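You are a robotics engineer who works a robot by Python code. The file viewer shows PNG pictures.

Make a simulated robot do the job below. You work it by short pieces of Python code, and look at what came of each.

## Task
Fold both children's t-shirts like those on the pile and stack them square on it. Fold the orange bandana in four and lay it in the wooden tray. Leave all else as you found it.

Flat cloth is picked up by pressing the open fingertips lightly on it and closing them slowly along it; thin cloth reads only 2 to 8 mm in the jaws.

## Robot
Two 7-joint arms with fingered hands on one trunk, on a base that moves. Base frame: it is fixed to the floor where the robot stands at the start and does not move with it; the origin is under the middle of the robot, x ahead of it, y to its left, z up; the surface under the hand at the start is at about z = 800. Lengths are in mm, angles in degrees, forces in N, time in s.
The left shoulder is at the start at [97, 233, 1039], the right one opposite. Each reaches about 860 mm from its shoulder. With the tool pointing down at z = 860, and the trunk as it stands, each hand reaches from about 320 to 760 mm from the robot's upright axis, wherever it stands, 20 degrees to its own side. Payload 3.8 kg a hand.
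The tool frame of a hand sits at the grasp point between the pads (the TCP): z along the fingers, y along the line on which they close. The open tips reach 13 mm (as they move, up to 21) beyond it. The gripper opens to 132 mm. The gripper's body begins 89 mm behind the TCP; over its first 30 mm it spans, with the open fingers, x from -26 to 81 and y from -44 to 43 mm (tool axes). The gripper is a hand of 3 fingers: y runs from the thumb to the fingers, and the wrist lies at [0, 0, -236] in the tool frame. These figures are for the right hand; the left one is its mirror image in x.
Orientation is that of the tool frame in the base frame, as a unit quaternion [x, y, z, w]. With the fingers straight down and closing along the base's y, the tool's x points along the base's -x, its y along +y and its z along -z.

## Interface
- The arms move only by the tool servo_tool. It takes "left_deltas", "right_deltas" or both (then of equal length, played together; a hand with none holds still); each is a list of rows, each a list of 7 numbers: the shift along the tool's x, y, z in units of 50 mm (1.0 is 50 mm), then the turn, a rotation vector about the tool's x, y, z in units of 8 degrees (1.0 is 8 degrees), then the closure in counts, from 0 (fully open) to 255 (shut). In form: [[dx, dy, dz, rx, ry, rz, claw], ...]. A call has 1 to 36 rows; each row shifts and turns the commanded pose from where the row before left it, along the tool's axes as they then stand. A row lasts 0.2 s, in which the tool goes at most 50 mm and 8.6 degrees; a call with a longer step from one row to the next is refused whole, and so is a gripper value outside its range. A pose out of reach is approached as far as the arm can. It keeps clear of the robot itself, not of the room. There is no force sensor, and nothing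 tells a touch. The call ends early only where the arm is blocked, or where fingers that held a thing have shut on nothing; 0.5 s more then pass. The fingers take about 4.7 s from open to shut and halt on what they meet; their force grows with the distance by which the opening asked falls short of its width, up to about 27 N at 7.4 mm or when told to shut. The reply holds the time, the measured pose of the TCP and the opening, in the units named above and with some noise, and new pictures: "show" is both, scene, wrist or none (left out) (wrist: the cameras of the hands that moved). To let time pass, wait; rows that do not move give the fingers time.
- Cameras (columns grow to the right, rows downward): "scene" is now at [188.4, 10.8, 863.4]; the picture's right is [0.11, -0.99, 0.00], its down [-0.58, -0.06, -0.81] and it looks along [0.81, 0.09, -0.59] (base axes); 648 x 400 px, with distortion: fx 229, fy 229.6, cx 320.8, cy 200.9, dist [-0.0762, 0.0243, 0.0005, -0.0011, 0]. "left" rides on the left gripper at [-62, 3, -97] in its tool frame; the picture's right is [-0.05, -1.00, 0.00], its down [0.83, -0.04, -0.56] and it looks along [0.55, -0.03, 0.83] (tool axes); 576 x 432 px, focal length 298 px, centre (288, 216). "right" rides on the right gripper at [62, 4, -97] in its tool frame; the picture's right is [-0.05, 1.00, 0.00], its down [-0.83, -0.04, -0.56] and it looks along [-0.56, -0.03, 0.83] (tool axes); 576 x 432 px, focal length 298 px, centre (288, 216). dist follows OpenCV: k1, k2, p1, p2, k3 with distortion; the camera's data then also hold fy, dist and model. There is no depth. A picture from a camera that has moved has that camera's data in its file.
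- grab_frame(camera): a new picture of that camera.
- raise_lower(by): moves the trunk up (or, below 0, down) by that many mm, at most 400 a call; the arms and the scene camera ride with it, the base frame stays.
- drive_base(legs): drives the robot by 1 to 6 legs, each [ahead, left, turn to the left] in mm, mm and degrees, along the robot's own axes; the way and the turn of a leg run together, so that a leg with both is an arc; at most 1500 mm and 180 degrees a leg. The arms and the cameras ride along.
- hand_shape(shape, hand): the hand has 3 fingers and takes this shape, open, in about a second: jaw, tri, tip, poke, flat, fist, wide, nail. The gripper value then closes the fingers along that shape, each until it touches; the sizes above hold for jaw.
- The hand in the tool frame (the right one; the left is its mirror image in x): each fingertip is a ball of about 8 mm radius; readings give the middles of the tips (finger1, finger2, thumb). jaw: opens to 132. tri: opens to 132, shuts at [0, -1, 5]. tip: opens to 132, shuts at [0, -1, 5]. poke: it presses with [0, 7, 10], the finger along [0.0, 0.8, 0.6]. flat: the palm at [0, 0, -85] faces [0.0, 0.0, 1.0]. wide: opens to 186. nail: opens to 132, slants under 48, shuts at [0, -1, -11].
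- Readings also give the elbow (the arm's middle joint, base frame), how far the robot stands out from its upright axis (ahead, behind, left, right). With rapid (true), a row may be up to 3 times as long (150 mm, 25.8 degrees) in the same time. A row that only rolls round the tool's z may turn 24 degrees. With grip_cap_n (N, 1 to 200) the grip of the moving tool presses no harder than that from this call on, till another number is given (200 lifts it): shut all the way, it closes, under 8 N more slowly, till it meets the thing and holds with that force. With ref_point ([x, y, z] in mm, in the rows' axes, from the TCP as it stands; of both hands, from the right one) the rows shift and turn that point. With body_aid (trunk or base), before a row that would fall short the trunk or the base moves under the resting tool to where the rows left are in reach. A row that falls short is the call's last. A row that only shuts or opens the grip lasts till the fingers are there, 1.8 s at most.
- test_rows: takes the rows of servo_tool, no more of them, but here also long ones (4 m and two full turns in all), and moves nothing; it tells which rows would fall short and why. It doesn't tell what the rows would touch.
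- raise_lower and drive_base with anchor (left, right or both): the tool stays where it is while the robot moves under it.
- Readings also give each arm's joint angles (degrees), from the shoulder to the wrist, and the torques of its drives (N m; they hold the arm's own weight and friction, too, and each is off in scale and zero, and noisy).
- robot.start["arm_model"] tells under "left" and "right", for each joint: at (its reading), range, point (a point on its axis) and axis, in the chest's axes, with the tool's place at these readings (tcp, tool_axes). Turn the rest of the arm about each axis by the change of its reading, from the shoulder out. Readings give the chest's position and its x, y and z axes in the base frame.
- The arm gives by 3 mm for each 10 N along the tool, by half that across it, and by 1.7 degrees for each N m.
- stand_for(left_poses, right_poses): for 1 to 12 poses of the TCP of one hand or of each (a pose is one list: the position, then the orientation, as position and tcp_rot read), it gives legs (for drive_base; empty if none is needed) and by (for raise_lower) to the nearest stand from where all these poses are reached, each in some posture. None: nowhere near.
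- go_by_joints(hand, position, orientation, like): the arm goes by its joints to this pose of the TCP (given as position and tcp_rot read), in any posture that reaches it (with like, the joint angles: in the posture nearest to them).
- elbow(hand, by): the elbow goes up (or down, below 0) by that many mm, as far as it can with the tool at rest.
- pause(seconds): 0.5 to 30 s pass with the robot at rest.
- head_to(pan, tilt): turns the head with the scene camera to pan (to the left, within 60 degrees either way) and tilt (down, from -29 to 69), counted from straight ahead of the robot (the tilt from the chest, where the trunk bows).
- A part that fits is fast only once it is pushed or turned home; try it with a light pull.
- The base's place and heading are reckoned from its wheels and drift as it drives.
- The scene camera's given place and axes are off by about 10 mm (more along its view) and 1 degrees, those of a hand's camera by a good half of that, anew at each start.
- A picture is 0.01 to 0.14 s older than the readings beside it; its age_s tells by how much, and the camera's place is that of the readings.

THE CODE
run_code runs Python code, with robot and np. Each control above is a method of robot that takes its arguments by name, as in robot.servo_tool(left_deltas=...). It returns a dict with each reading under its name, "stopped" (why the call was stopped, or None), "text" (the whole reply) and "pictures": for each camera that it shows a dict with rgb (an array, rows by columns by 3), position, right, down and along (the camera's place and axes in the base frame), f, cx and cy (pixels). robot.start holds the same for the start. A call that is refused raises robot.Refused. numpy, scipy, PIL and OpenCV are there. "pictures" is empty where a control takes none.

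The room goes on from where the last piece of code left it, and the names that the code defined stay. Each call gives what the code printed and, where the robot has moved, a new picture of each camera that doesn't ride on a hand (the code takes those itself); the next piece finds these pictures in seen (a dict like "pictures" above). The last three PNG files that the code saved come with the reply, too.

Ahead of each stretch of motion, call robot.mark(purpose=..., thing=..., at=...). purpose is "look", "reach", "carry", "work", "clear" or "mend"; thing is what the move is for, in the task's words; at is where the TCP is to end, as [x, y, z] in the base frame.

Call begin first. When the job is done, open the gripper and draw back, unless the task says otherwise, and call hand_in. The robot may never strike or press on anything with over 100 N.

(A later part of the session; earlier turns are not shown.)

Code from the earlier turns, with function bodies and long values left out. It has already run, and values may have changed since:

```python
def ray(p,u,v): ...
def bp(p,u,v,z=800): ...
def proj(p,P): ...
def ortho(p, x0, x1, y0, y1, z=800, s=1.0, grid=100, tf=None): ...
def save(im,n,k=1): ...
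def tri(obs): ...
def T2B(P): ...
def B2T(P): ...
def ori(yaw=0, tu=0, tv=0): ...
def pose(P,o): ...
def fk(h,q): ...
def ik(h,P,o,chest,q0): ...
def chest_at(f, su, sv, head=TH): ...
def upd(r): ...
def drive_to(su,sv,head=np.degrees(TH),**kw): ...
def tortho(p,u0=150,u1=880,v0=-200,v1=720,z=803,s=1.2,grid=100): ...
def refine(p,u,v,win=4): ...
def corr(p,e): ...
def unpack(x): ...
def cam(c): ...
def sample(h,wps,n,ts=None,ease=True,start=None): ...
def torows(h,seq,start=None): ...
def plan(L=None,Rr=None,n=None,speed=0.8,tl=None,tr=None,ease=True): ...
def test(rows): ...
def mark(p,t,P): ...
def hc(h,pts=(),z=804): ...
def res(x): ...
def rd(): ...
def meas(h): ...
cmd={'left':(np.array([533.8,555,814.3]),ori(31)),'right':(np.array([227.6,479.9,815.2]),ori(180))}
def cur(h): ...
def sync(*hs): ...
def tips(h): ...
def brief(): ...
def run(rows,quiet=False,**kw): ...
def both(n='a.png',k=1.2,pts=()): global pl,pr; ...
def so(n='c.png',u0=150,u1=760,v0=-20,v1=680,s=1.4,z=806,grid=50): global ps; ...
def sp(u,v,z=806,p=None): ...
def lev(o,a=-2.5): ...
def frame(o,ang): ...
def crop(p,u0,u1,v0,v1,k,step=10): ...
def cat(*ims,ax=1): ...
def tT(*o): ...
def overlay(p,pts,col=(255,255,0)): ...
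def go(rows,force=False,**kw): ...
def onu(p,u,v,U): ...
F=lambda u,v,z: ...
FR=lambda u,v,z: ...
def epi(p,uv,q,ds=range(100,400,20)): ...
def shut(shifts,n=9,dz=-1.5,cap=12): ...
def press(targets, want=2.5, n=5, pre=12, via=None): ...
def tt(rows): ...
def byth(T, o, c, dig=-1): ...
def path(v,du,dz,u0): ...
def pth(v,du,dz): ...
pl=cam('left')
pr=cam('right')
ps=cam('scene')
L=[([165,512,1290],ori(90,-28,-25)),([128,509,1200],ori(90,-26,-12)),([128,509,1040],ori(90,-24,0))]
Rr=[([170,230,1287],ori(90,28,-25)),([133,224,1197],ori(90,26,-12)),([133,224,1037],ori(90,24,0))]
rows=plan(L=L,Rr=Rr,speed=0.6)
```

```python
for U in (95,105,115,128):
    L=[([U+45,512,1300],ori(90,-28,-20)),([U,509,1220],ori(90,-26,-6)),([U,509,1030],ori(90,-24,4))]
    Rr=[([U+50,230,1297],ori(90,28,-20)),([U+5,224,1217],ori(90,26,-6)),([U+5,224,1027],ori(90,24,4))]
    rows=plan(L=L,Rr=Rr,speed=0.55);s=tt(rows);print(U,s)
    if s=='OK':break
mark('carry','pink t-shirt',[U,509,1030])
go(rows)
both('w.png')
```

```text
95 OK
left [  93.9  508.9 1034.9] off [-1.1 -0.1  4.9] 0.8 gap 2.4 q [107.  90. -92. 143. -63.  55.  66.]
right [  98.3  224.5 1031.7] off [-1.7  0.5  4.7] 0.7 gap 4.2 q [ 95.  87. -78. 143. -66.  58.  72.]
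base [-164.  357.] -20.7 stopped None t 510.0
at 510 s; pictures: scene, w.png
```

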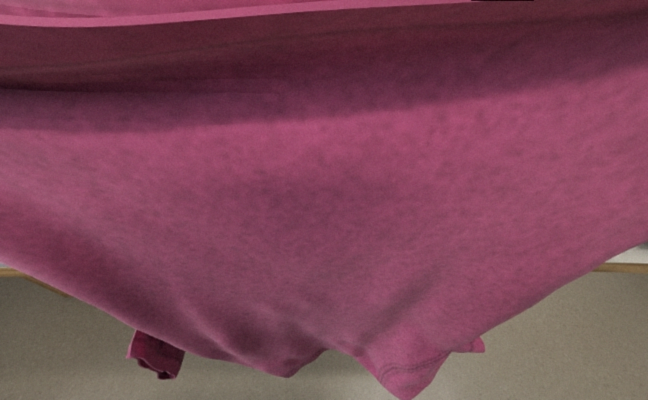

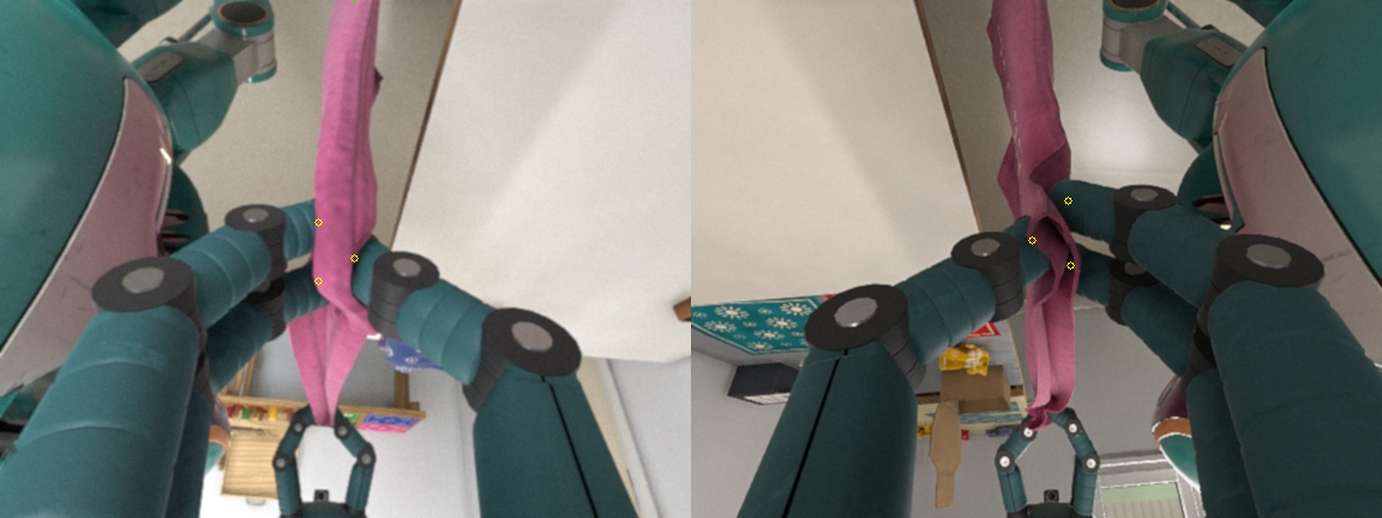

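```python
sync()
mark('carry','pink t-shirt',[415,509,870])
L=[([200,509,995],ori(90,-24,4)),([330,510,905],ori(90,-22,4)),([415,510,868],ori(90,-20,2))]
Rr=[([205,224,992],ori(90,24,4)),([335,223,902],ori(90,22,4)),([420,223,865],ori(90,20,2))]
go(plan(L=L,Rr=Rr,speed=0.55))
both('w.png')
```

```text
left [414.7 507.8 867.5] off [-0.3 -2.2 -0.5] 0.2 gap 2.4 q [ 87.  42. -92.  56. -59.  64.  22.]
right [419.8 224.6 864.9] off [-0.2  1.6 -0.1] 0.4 gap 4.2 q [ 84.  40. -84.  54. -66.  68.  24.]
base [-164.  357.] -20.7 stopped None t 514.4
at 514 s; pictures: scene, w.png
```

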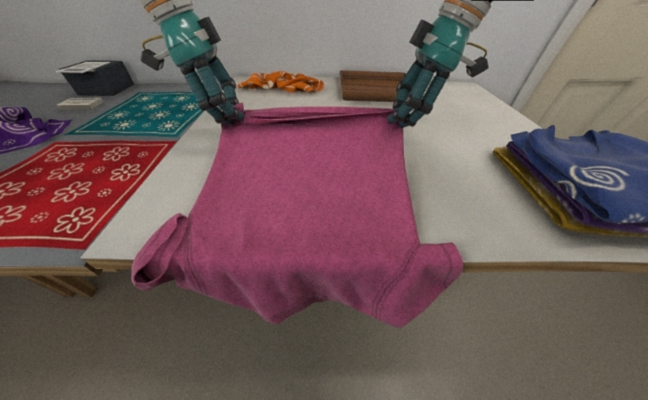

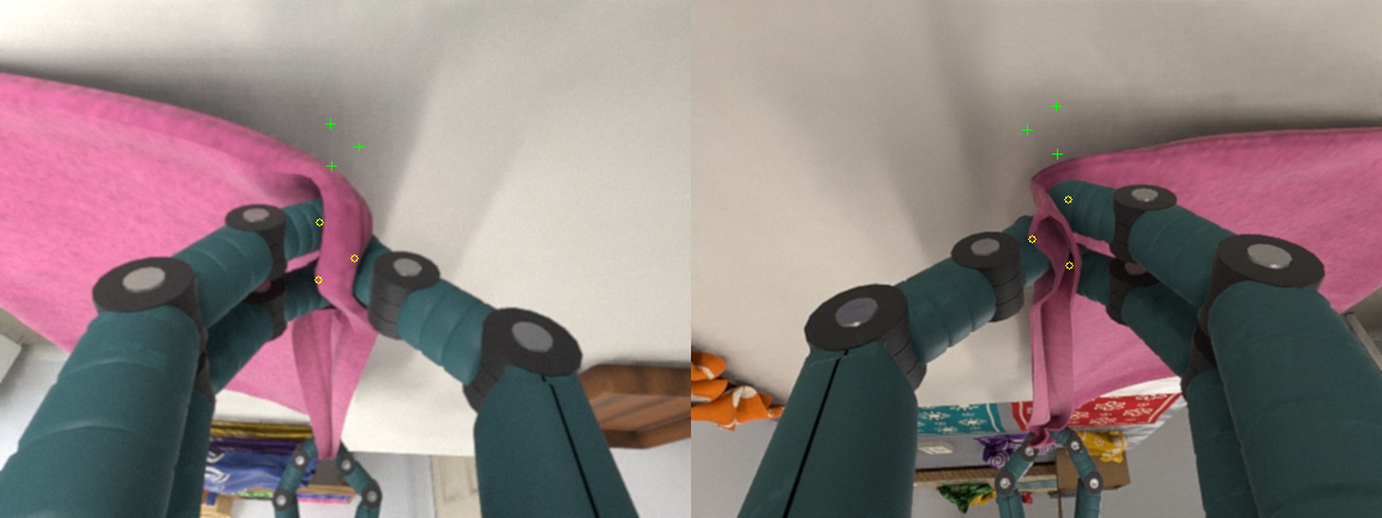

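```python
mark('carry','pink t-shirt',[520,505,850])
go(plan(L=[([415,504,850],ori(90,-18,2))],Rr=[([420,228,847],ori(90,18,2))],n=3),quiet=True)
drive_to(-62,359);sync();brief()
both('w.png');so(u0=120,u1=700,v0=60,v1=680,s=1.6)
```

```text
left [516.3 503.6 850.7] off [0. 0. 0.] 0.0 gap 2.4 q [ 86.  40. -93.  55. -60.  64.  23.]
right [522.  230.4 847.9] off [0. 0. 0.] 0.0 gap 4.2 q [ 83.  37. -85.  52. -67.  67.  25.]
base [-59. 358.] -20.9 stopped None t 517.4
at 518 s; pictures: scene, w.png, c.png
```

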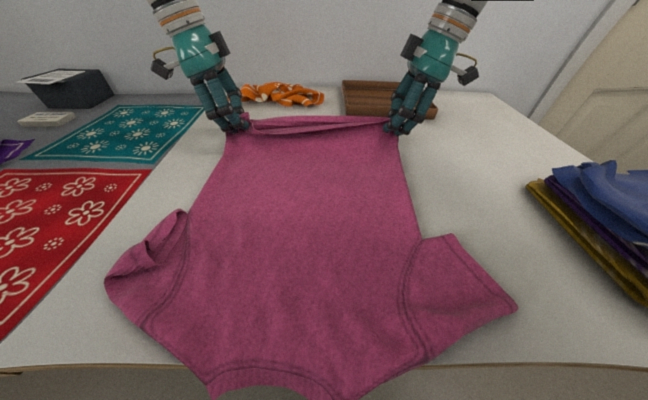

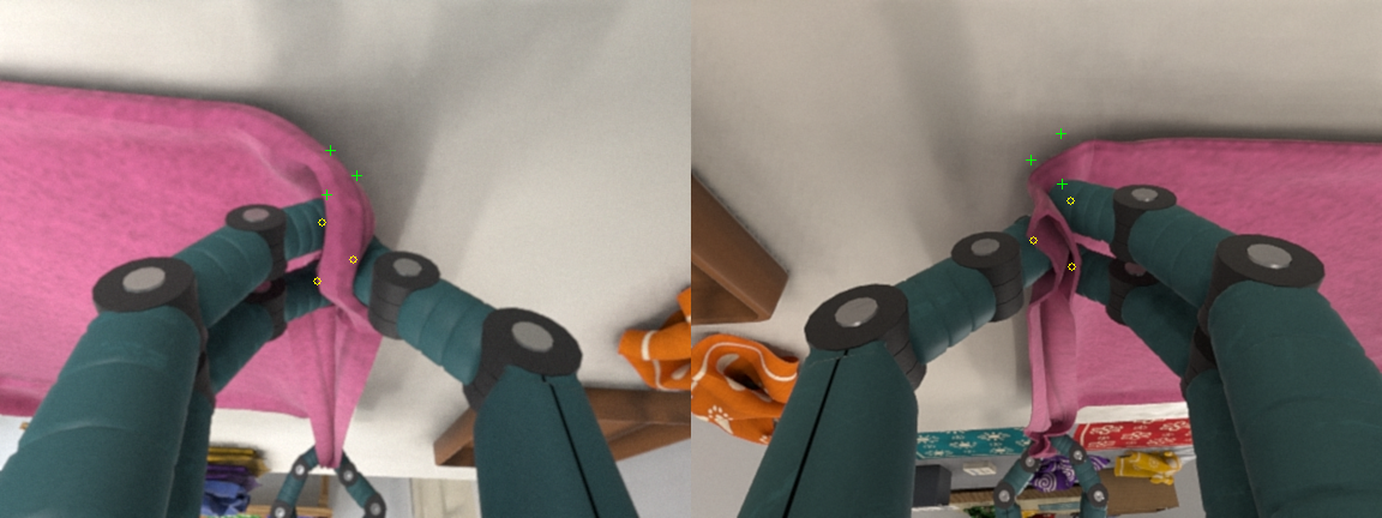

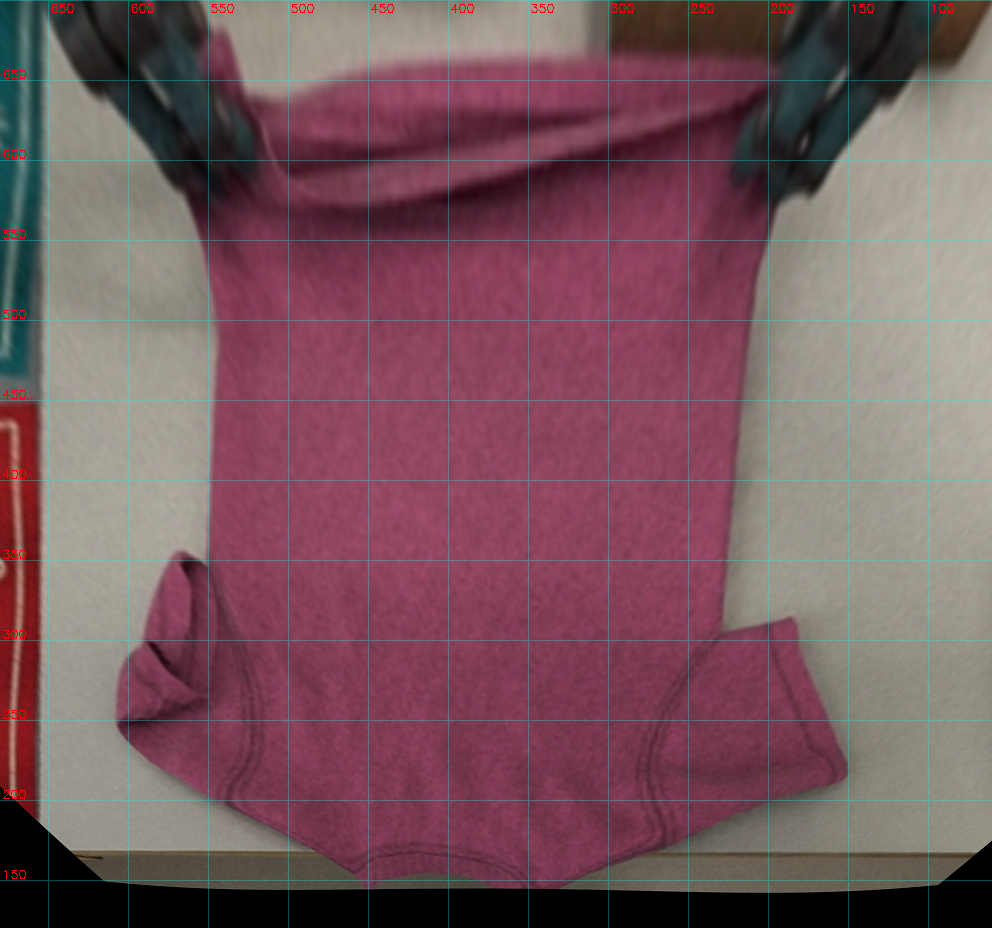

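```python
mark('carry','pink t-shirt',[524,520,828])
go(plan(L=[([521,514,842],ori(90,-14,0)),([525,519,829],ori(90,-9,0))],Rr=[([546,240,840],ori(90,14,-2)),([558,247,825],ori(90,9,-5))],n=7))
so(u0=120,u1=700,v0=60,v1=680,s=1.6)
```

```text
left [525.  519.3 834. ] off [-0.   0.3  5. ] 0.7 gap 2.4 q [ 88.  37. -98.  55. -67.  62.  29.]
right [560.1 247.2 832.5] off [2.1 0.2 7.5] 0.5 gap 4.2 q [ 86.  29. -90.  44. -75.  63.  29.]
base [-59. 358.] -20.9 stopped None t 520.6
at 521 s; pictures: scene, c.png
```

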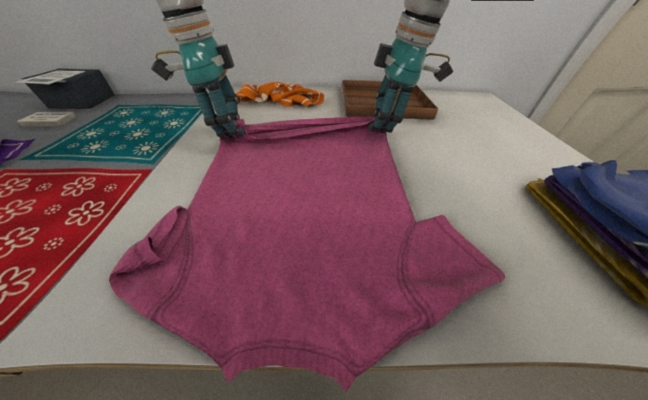

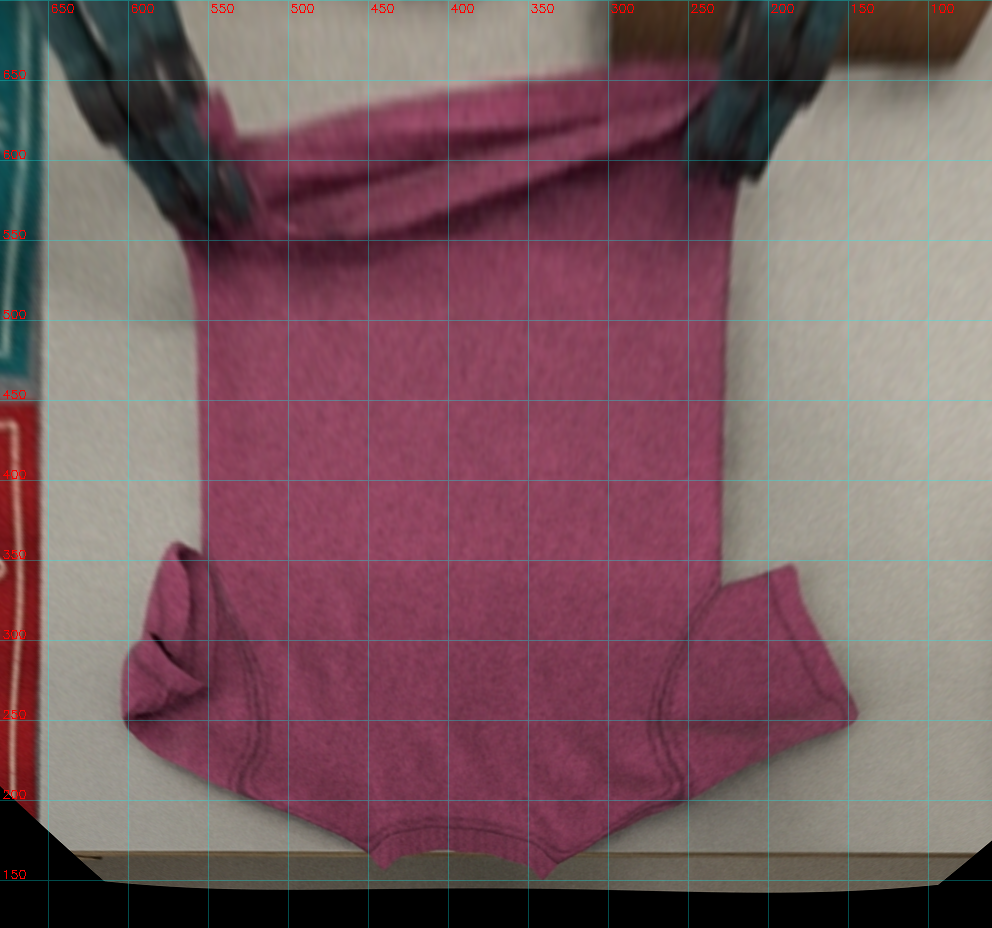

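```python
sync()
mark('clear','pink t-shirt',[575,525,850])
L=[([527,519,828],ori(90,-6,0),205),([580,524,826],ori(90,-3,-14),205),([585,524,865],ori(80,-3,-14),205)]
Rr=[([560,247,826],ori(90,6,-5),205),([600,243,823],ori(90,3,-20),205),([598,243,865],ori(90,3,-20),205)]
go(plan(L=L,Rr=Rr,n=12,tl=[0.35,0.8,1],tr=[0.35,0.8,1],ease=False))
both('w.png');so(u0=120,u1=700,v0=60,v1=680,s=1.6)
```

```text
left [584.8 523.1 863.6] off [-0.2 -0.9 -1.4] 0.4 gap 24.9 q [  93.   35. -101.   54.  -77.   55.   26.]
right [598.2 243.1 864.9] off [ 0.2  0.1 -0.1] 0.5 gap 26.1 q [ 92.  32. -98.  56. -89.  52.  46.]
base [-59. 358.] -20.9 stopped None t 523.6
at 524 s; pictures: scene, w.png, c.png
```

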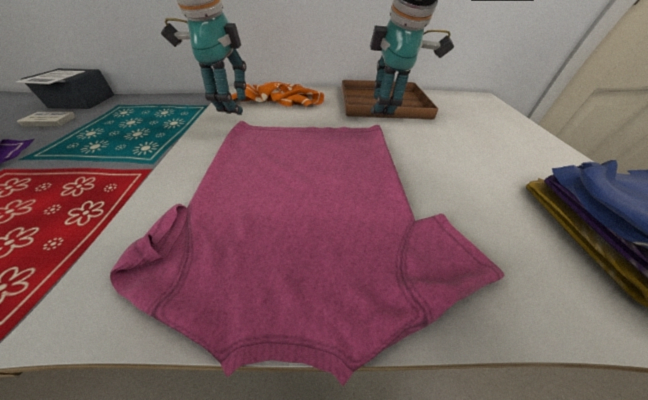

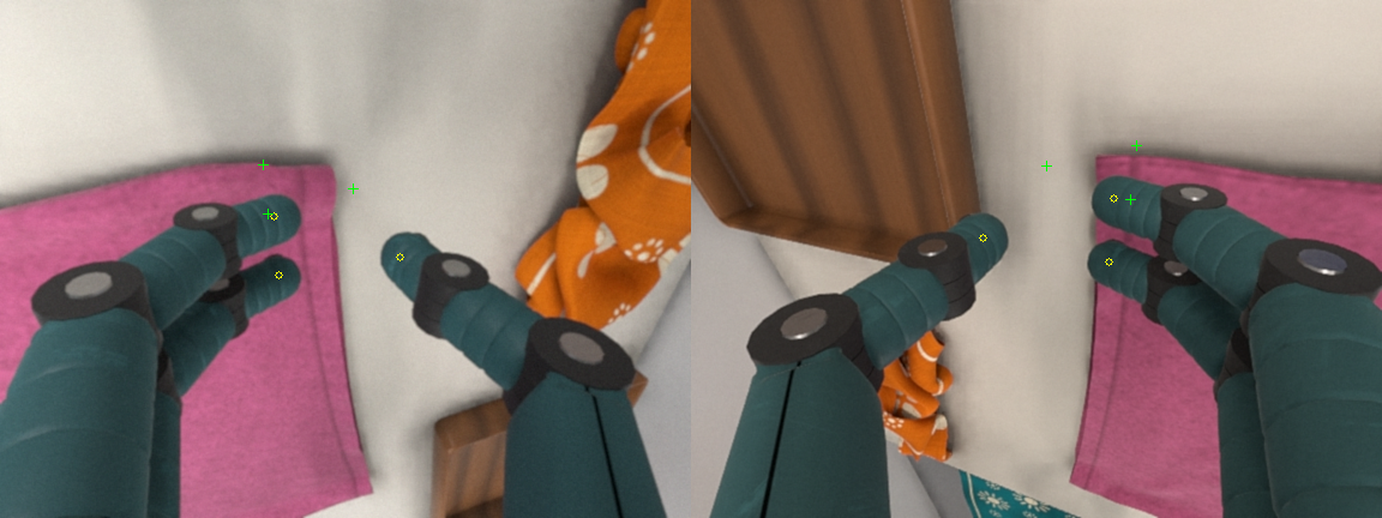

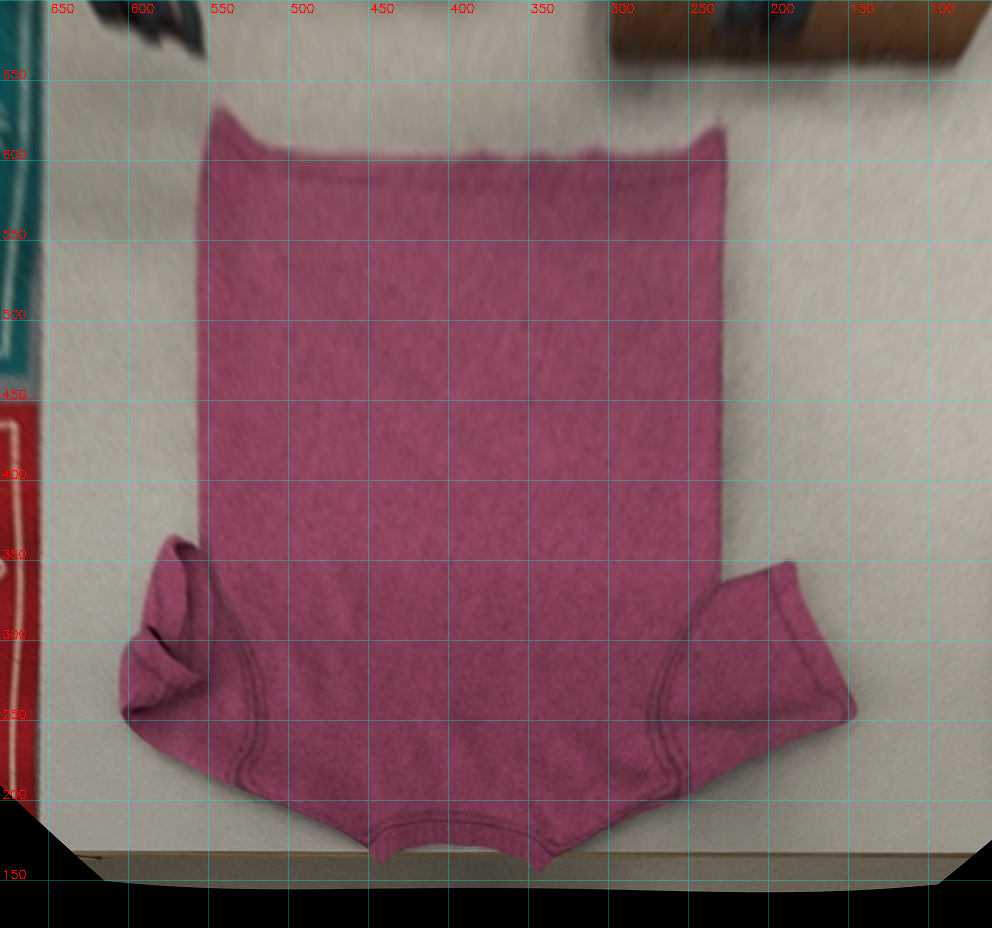

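```python
mark('reach','pink t-shirt',[577,531,866])
L=[([533,504,866],lev(ori(0),-2),212)]
Rr=[([450,330,905],ori(130,5,-8),200),([238,505,880],ori(170,15,0),195)]
rows=plan(L=L,Rr=Rr,speed=1.0);go(rows,quiet=True)
drive_to(-15,385);sync();brief()
both('w.png')
a=tortho(pl,480,660,420,600,z=806,s=3,grid=20)
b=tortho(pr,200,380,470,650,z=815,s=3,grid=20)
save(cat(a,b),'a.png')
```

```text
left [576.2 528.9 865.9] off [0. 0. 0.] 0.0 gap 22.5 q [ 92.  30. -96.  50. -76.  73. -54.]
right [281.4 530.4 878.9] off [0. 0. 0.] 0.0 gap 30.6 q [101.  17. -94. 103. -96.  54.  28.]
base [-17. 384.] -20.8 stopped None t 528.4
at 528 s; pictures: scene, w.png, a.png
```

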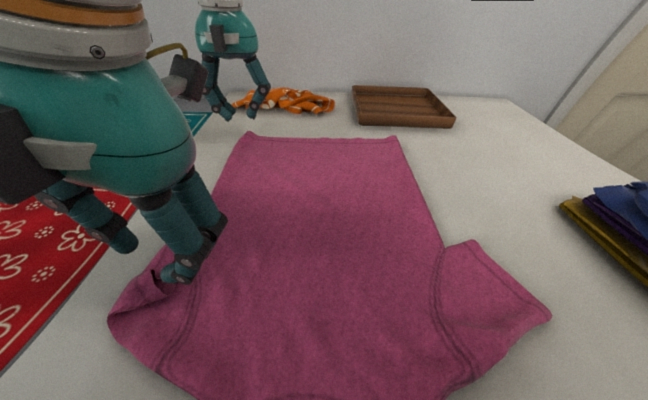

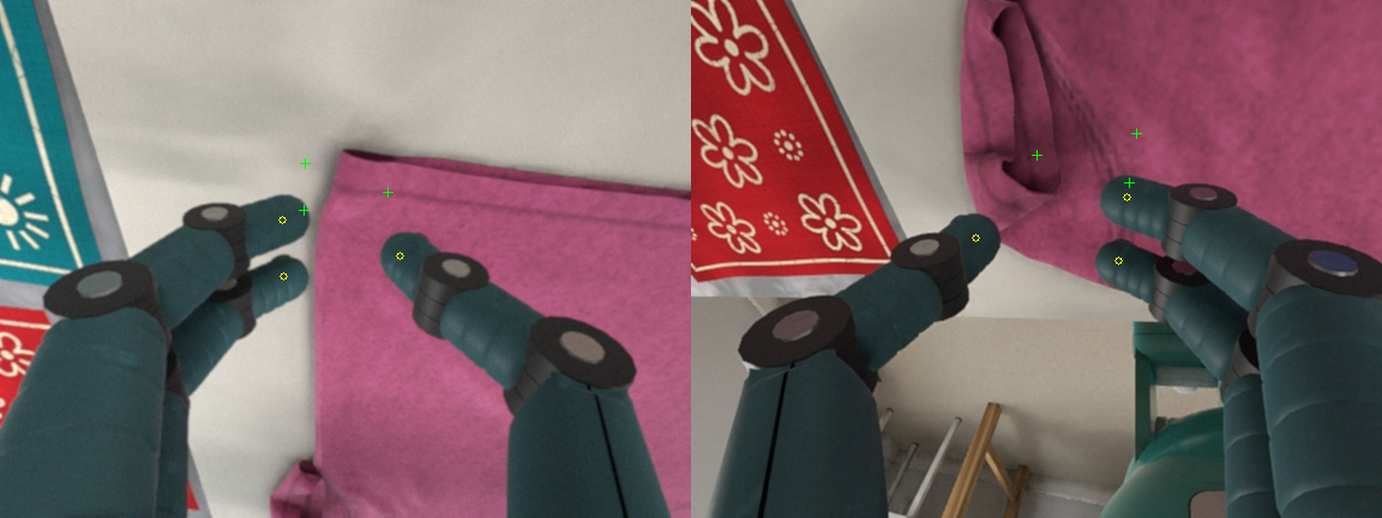

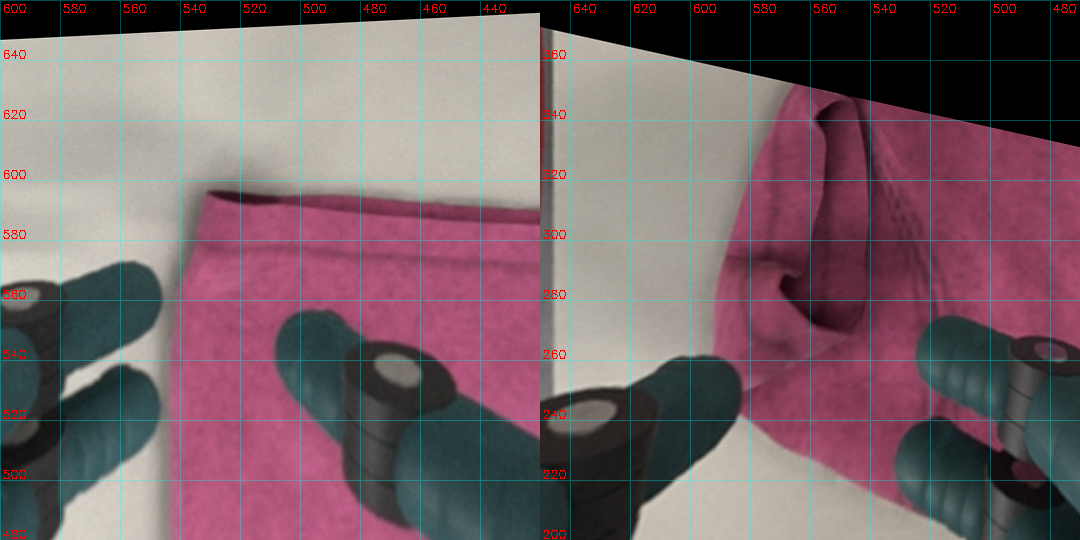

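```python
o=lev(ori(158),-2.5)
mark('work','pink t-shirt',[295,628,824])
Rr=[([268,505,845],o,208),([270,508,824],o,208),([283,575,823.5],o,208),([296,626,824],o,208),([290,620,850],o,208)]
L=[([568,517,850],lev(ori(0),-2),212)]
go(plan(L=L,Rr=Rr,speed=0.7))
both('w.png')
a=tortho(pl,480,660,420,600,z=806,s=3,grid=20)
b=tortho(pr,200,380,490,670,z=806,s=3,grid=20)
save(cat(a,b),'a.png')
```

```text
left [570.4 516.6 857.5] off [ 2.4 -0.4  7.5] 0.8 gap 22.5 q [ 92.  30. -97.  52. -77.  72. -51.]
right [289.8 620.2 853.8] off [-0.2  0.2  3.8] 0.6 gap 25.2 q [104. -12. -92.  59. -81.  74.  22.]
base [-17. 384.] -20.8 stopped None t 531.9
at 532 s; pictures: scene, w.png, a.png
```

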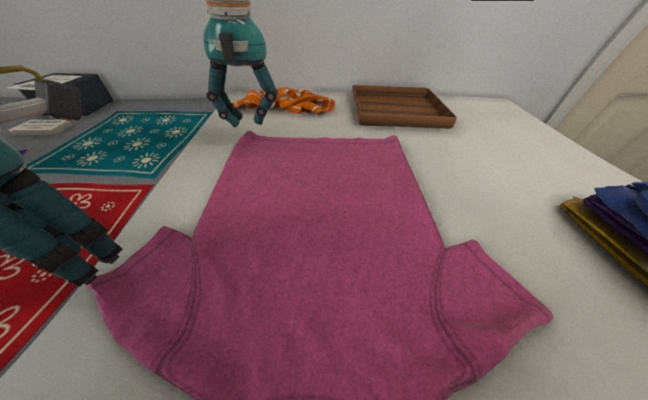

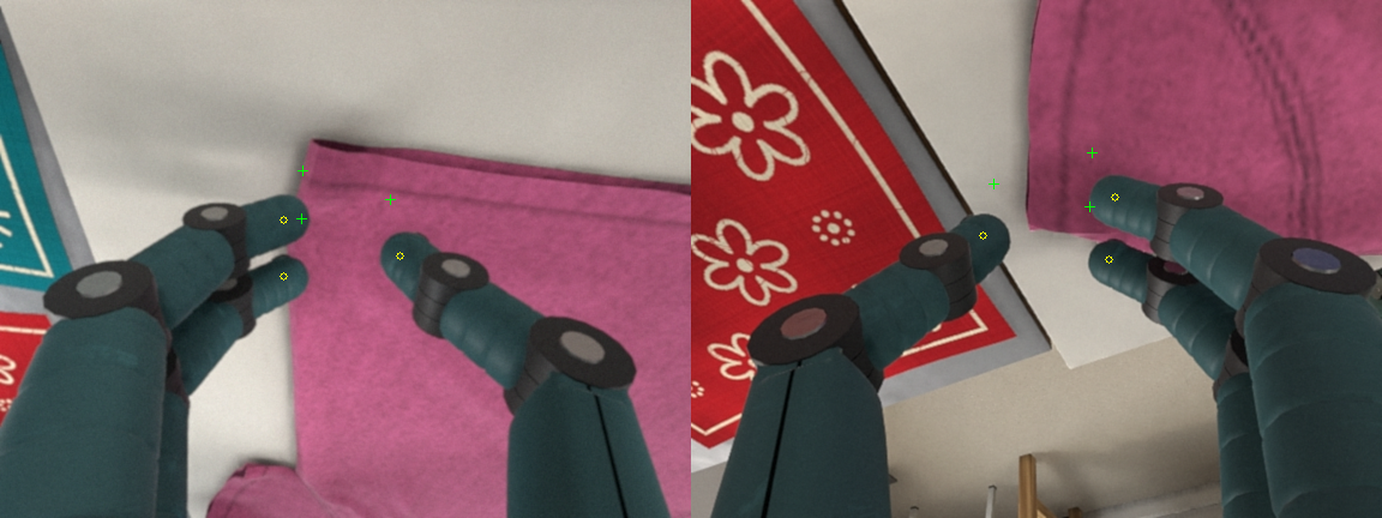

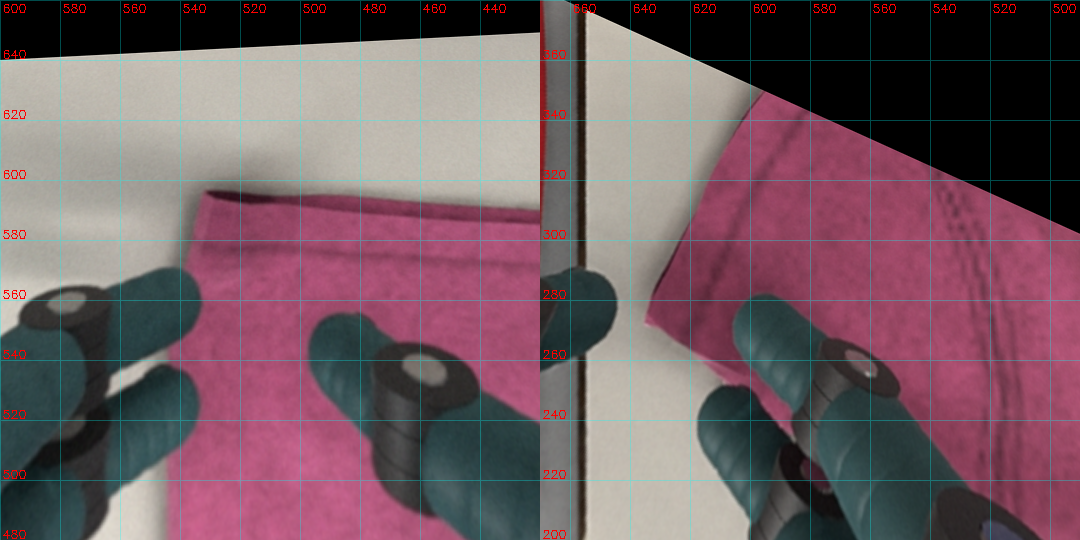

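```python
sync()
mark('reach','pink t-shirt',[288,597,817])
press({'left':([569,514,819],lev(ori(0),-2),214),'right':([288,597,816.5],lev(ori(153),-2.5),210)},want=2.8,pre=16)
both('a.png')
mark('work','pink t-shirt',[285,585,838])
shut({'left':np.array([0,-8.]),'right':np.array([-3.5,-7.])},n=8,cap=13)
go(plan(L=[(cmd['left'][0]+[0,-3,20],)],Rr=[(cmd['right'][0]+[-1,-6,24],)],n=3))
both('w.png')
```

```text
press {'left': (1.4, 817.6), 'right': (3.0, 816.7)}
press {'left': (2.7, 817.5), 'right': (2.8, 816.5)}
gaps {'left': 6.3, 'right': 6.0}
left [569.1 503.1 832.7] off [ 0.1  0.1 -0.6] 0.5 gap 6.0 q [ 90.  25. -96.  46. -77.  71. -53.]
right [282.8 584.3 836.8] off [-0.7  0.3  0.6] 0.1 gap 4.5 q [102.  -6. -95.  71. -83.  70.  32.]
base [-17. 384.] -20.8 stopped None t 537.8
at 538 s; pictures: scene, a.png, w.png
```

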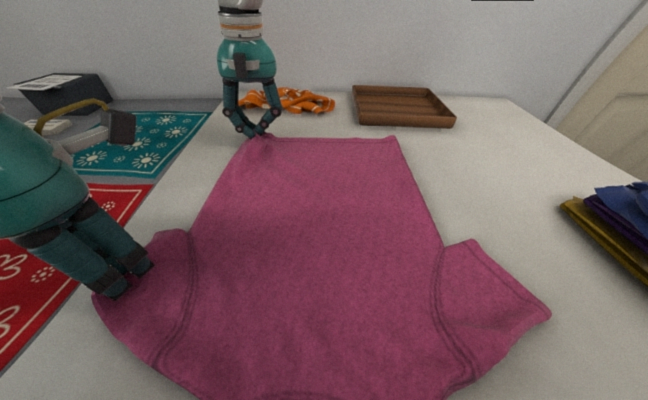

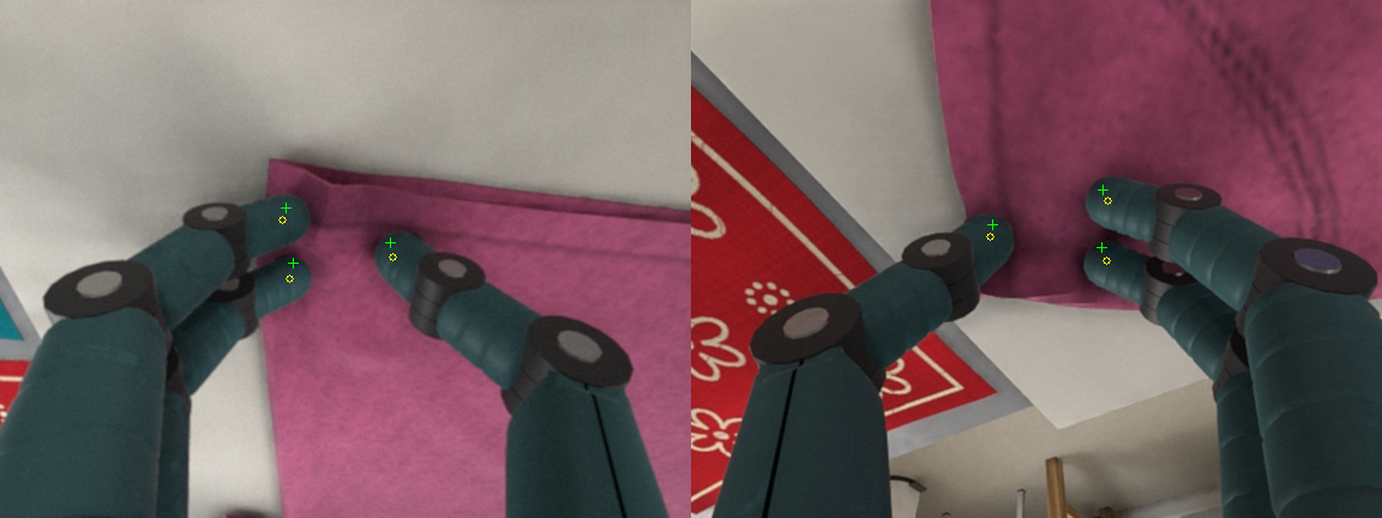

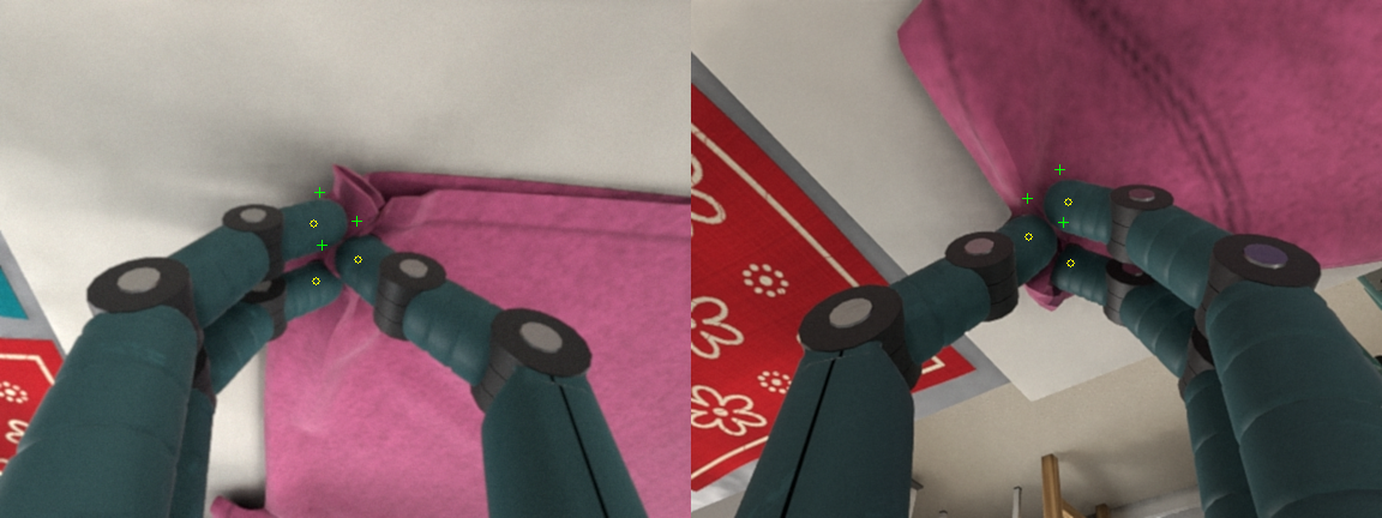

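```python
mark('work','pink t-shirt',[288,370,841])
Rr=[([284,560,878],ori(160,10)),([286,488,906],ori(176,25)),([287,417,882],ori(190,43)),([288,371,841],ori(197,54))]
L=[([569,496,849],ori(0,8,-8)),([570,478,862],ori(0,20,-16)),([571,456,855],ori(0,32,-25)),([572,440,838],ori(0,40,-31))]
ts=[0.22,0.5,0.78,1]
rows=plan(L=L,Rr=Rr,speed=0.75,tl=ts,tr=ts);print(len(rows['left']))
go(rows)
both('w.png');so(u0=150,u1=700,v0=100,v1=620,s=1.7)
```

```text
16
left [572.1 440.2 837.6] off [ 0.1  0.2 -0.4] 0.6 gap 5.7 q [  96.   -3. -119.   42. -106.   81.  -16.]
right [286.8 371.3 841.8] off [-1.2  0.3  0.8] 0.4 gap 4.2 q [  80.   58. -111.  122. -128.   -0.   -8.]
base [-17. 384.] -20.8 stopped None t 541.5
at 542 s; pictures: scene, w.png, c.png
```

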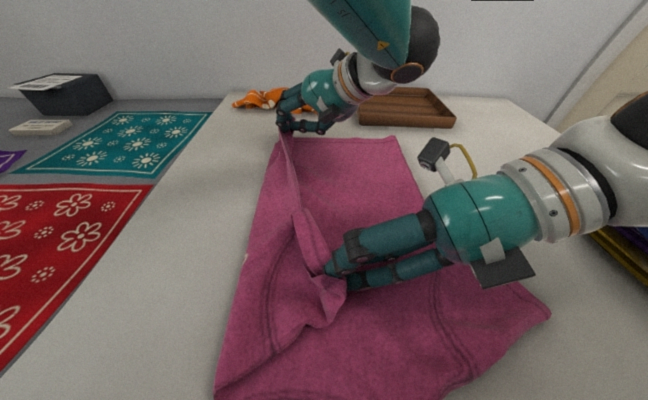

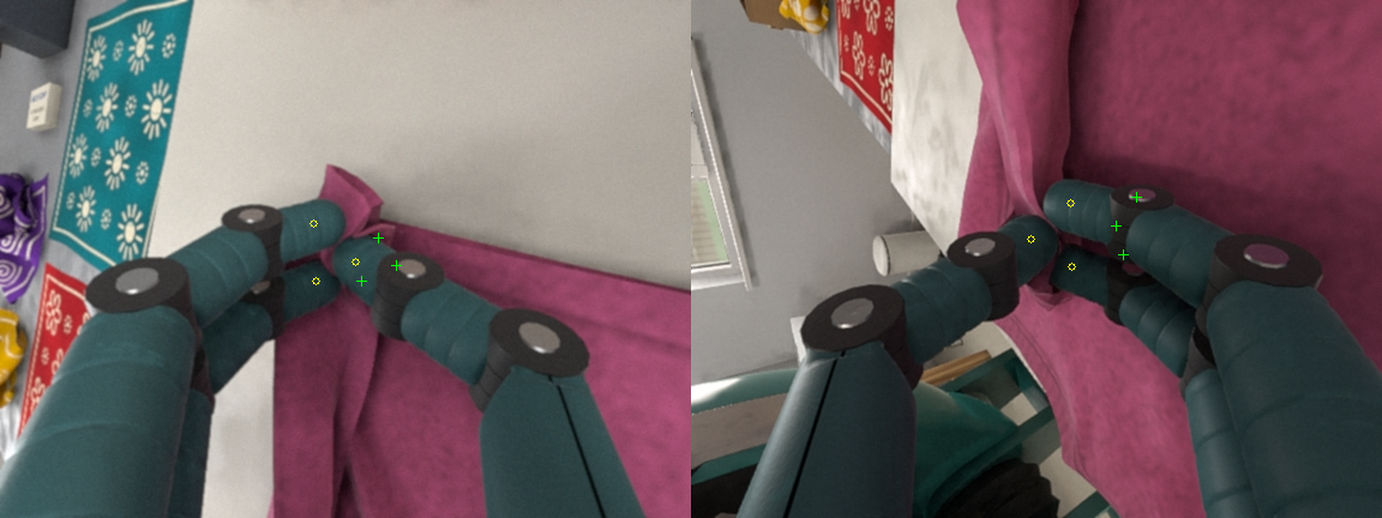

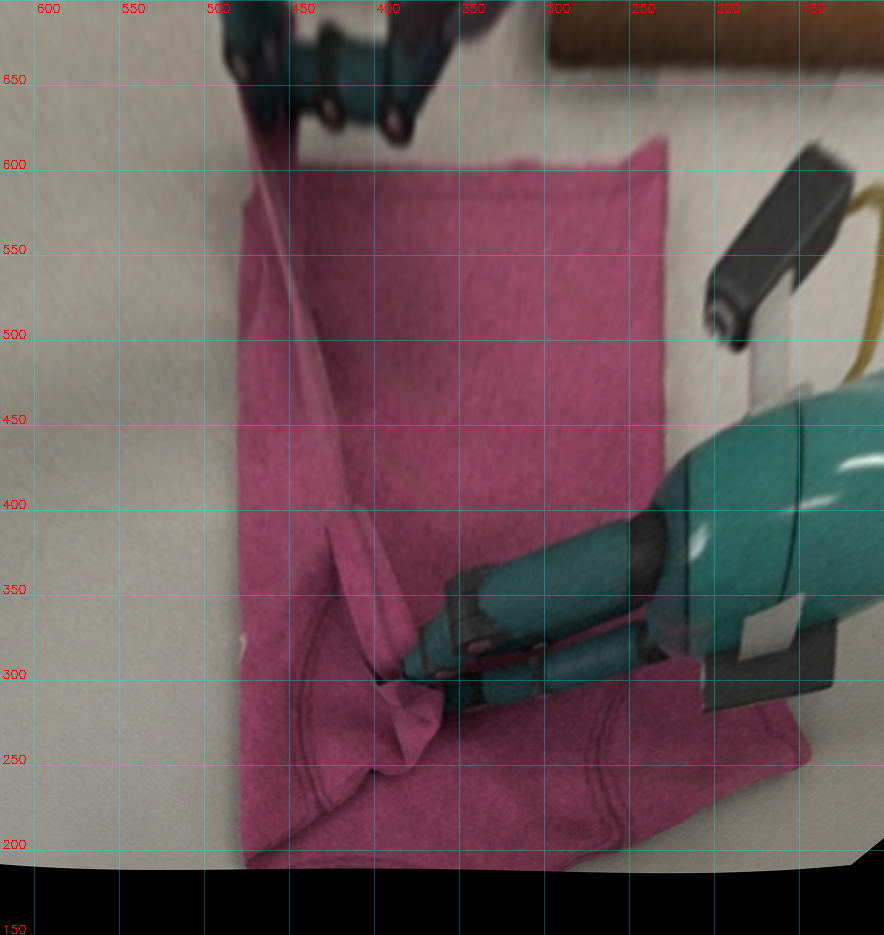

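```python
mark('clear','pink t-shirt',[286,330,850])
ts=[0.42,1]
rows=plan(L=[([572,437,834],ori(0,34,-30),208),([572,398,828],ori(0,14,-22),206)],Rr=[([288,366,840],ori(196,48),205),([286,326,832],ori(194,24),205)],n=11,tl=ts,tr=ts,ease=False)
go(rows,quiet=True)
mark('reach','pink t-shirt',[282,183,866])
Rr=[([300,300,875],ori(190,15),205),([450,235,900],ori(182,5,-4),210),([574,257,866],lev(ori(180),-2.5),214)]
L=[([565,400,875],ori(3,8,-16),206),([420,400,915],ori(12,0,-5),208),([300,290,905],ori(22,-3,0),210),([282,183,866],lev(ori(26),-2),210)]
rows=plan(L=L,Rr=Rr,speed=1.0,tl=[0.15,0.5,0.78,1],tr=[0.17,0.55,1]);print(len(rows['left']),tt(rows))
go(rows)
both('w.png');so(u0=150,u1=700,v0=100,v1=620,s=1.7)
a=tortho(pl,200,380,110,290,z=806,s=3,grid=20)
b=tortho(pr,480,660,180,360,z=806,s=3,grid=20)
save(cat(a,b),'a.png')
```

```text
18 OK
left [283.3 183.  870.3] off [ 1.3 -0.   4.3] 0.5 gap 23.7 q [106.  -5. -93.  72. -79.  71.  31.]
right [572.5 256.7 864.5] off [-1.5 -0.3 -1.5] 0.3 gap 24.0 q [  97.   28. -108.   50.  -66.   68.  -54.]
base [-17. 384.] -20.8 stopped None t 549.2
at 549 s; pictures: scene, w.png, c.png, a.png
```

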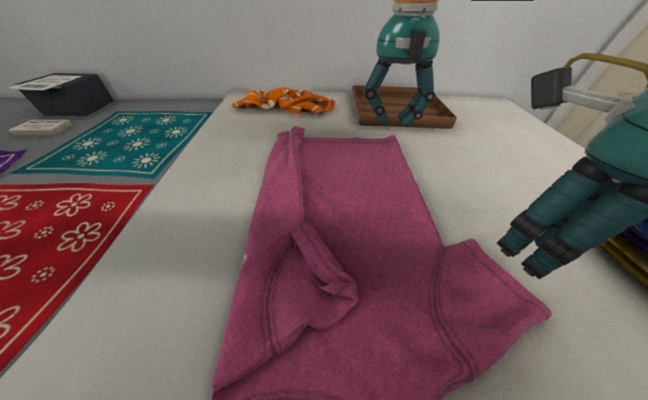

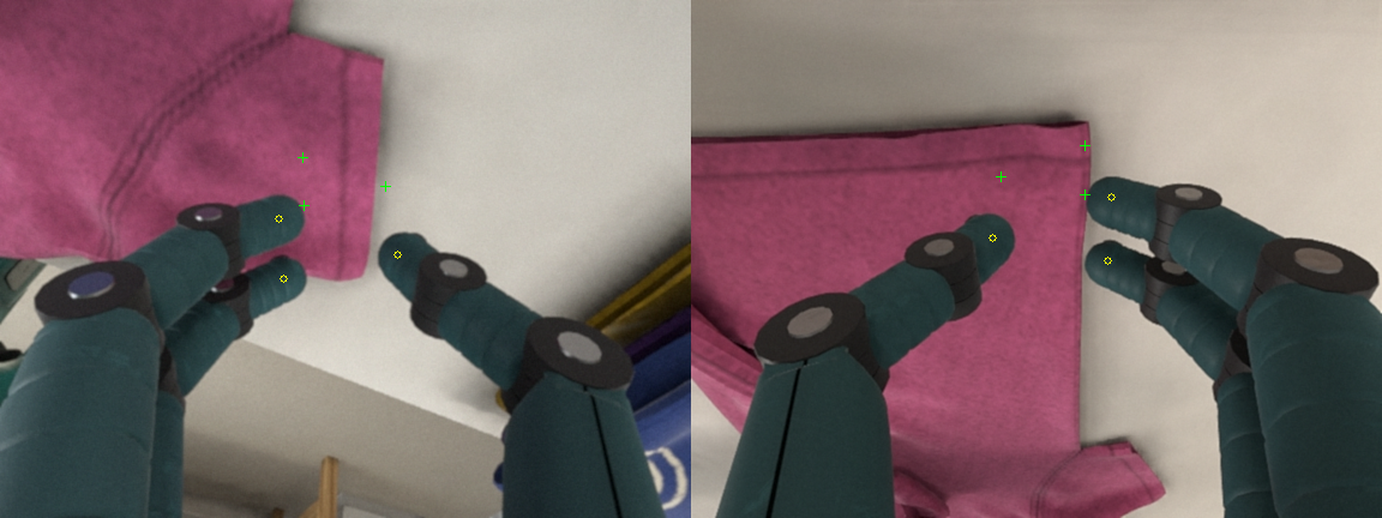

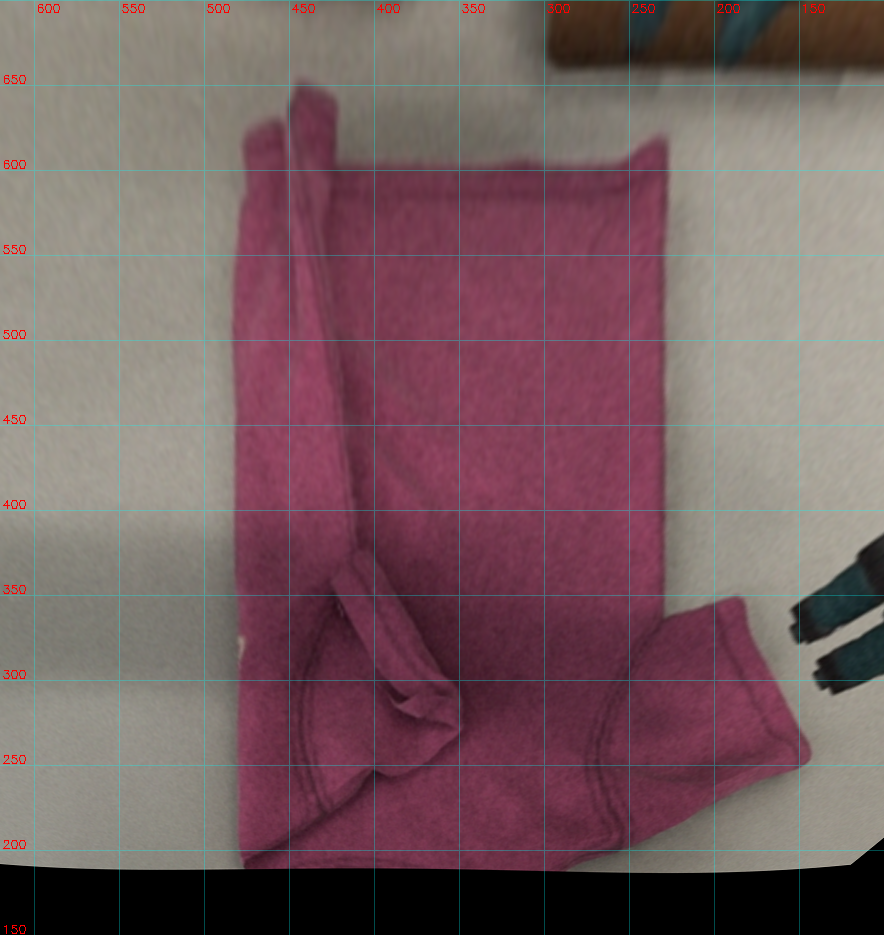

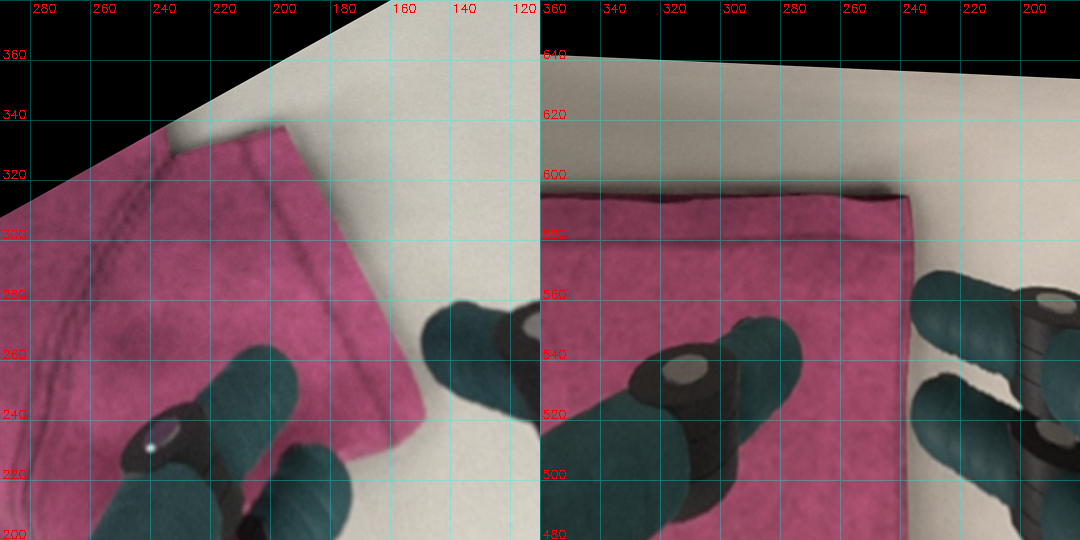

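```python
sync()
mark('reach','pink t-shirt',[266,190,819])
press({'left':([266,190,819],lev(ori(26),-2),211),'right':([572,261,816.5],lev(ori(180),-2.5),215)},want=2.8,pre=16)
both('a.png')
mark('work','pink t-shirt',[262,203,838])
shut({'left':np.array([-3.5,7.]),'right':np.array([0,8.])},n=8,cap=13)
go(plan(L=[(cmd['left'][0]+[-1,6,24],)],Rr=[(cmd['right'][0]+[0,3,20],)],n=3))
both('w.png')
```

```text
press {'left': (2.4, 818.6), 'right': (3.3, 817.0)}
gaps {'left': 5.7, 'right': 7.2}
left [261.6 202.4 839.2] off [ 0.1 -0.6  0.5] 0.3 gap 4.2 q [104.  -3. -97.  80. -83.  67.  37.]
right [571.2 271.4 832. ] off [-0.8 -0.6 -0.2] 0.2 gap 6.9 q [  94.   24. -107.   46.  -67.   67.  -54.]
base [-17. 384.] -20.8 stopped None t 554.8
at 555 s; pictures: scene, a.png, w.png
```

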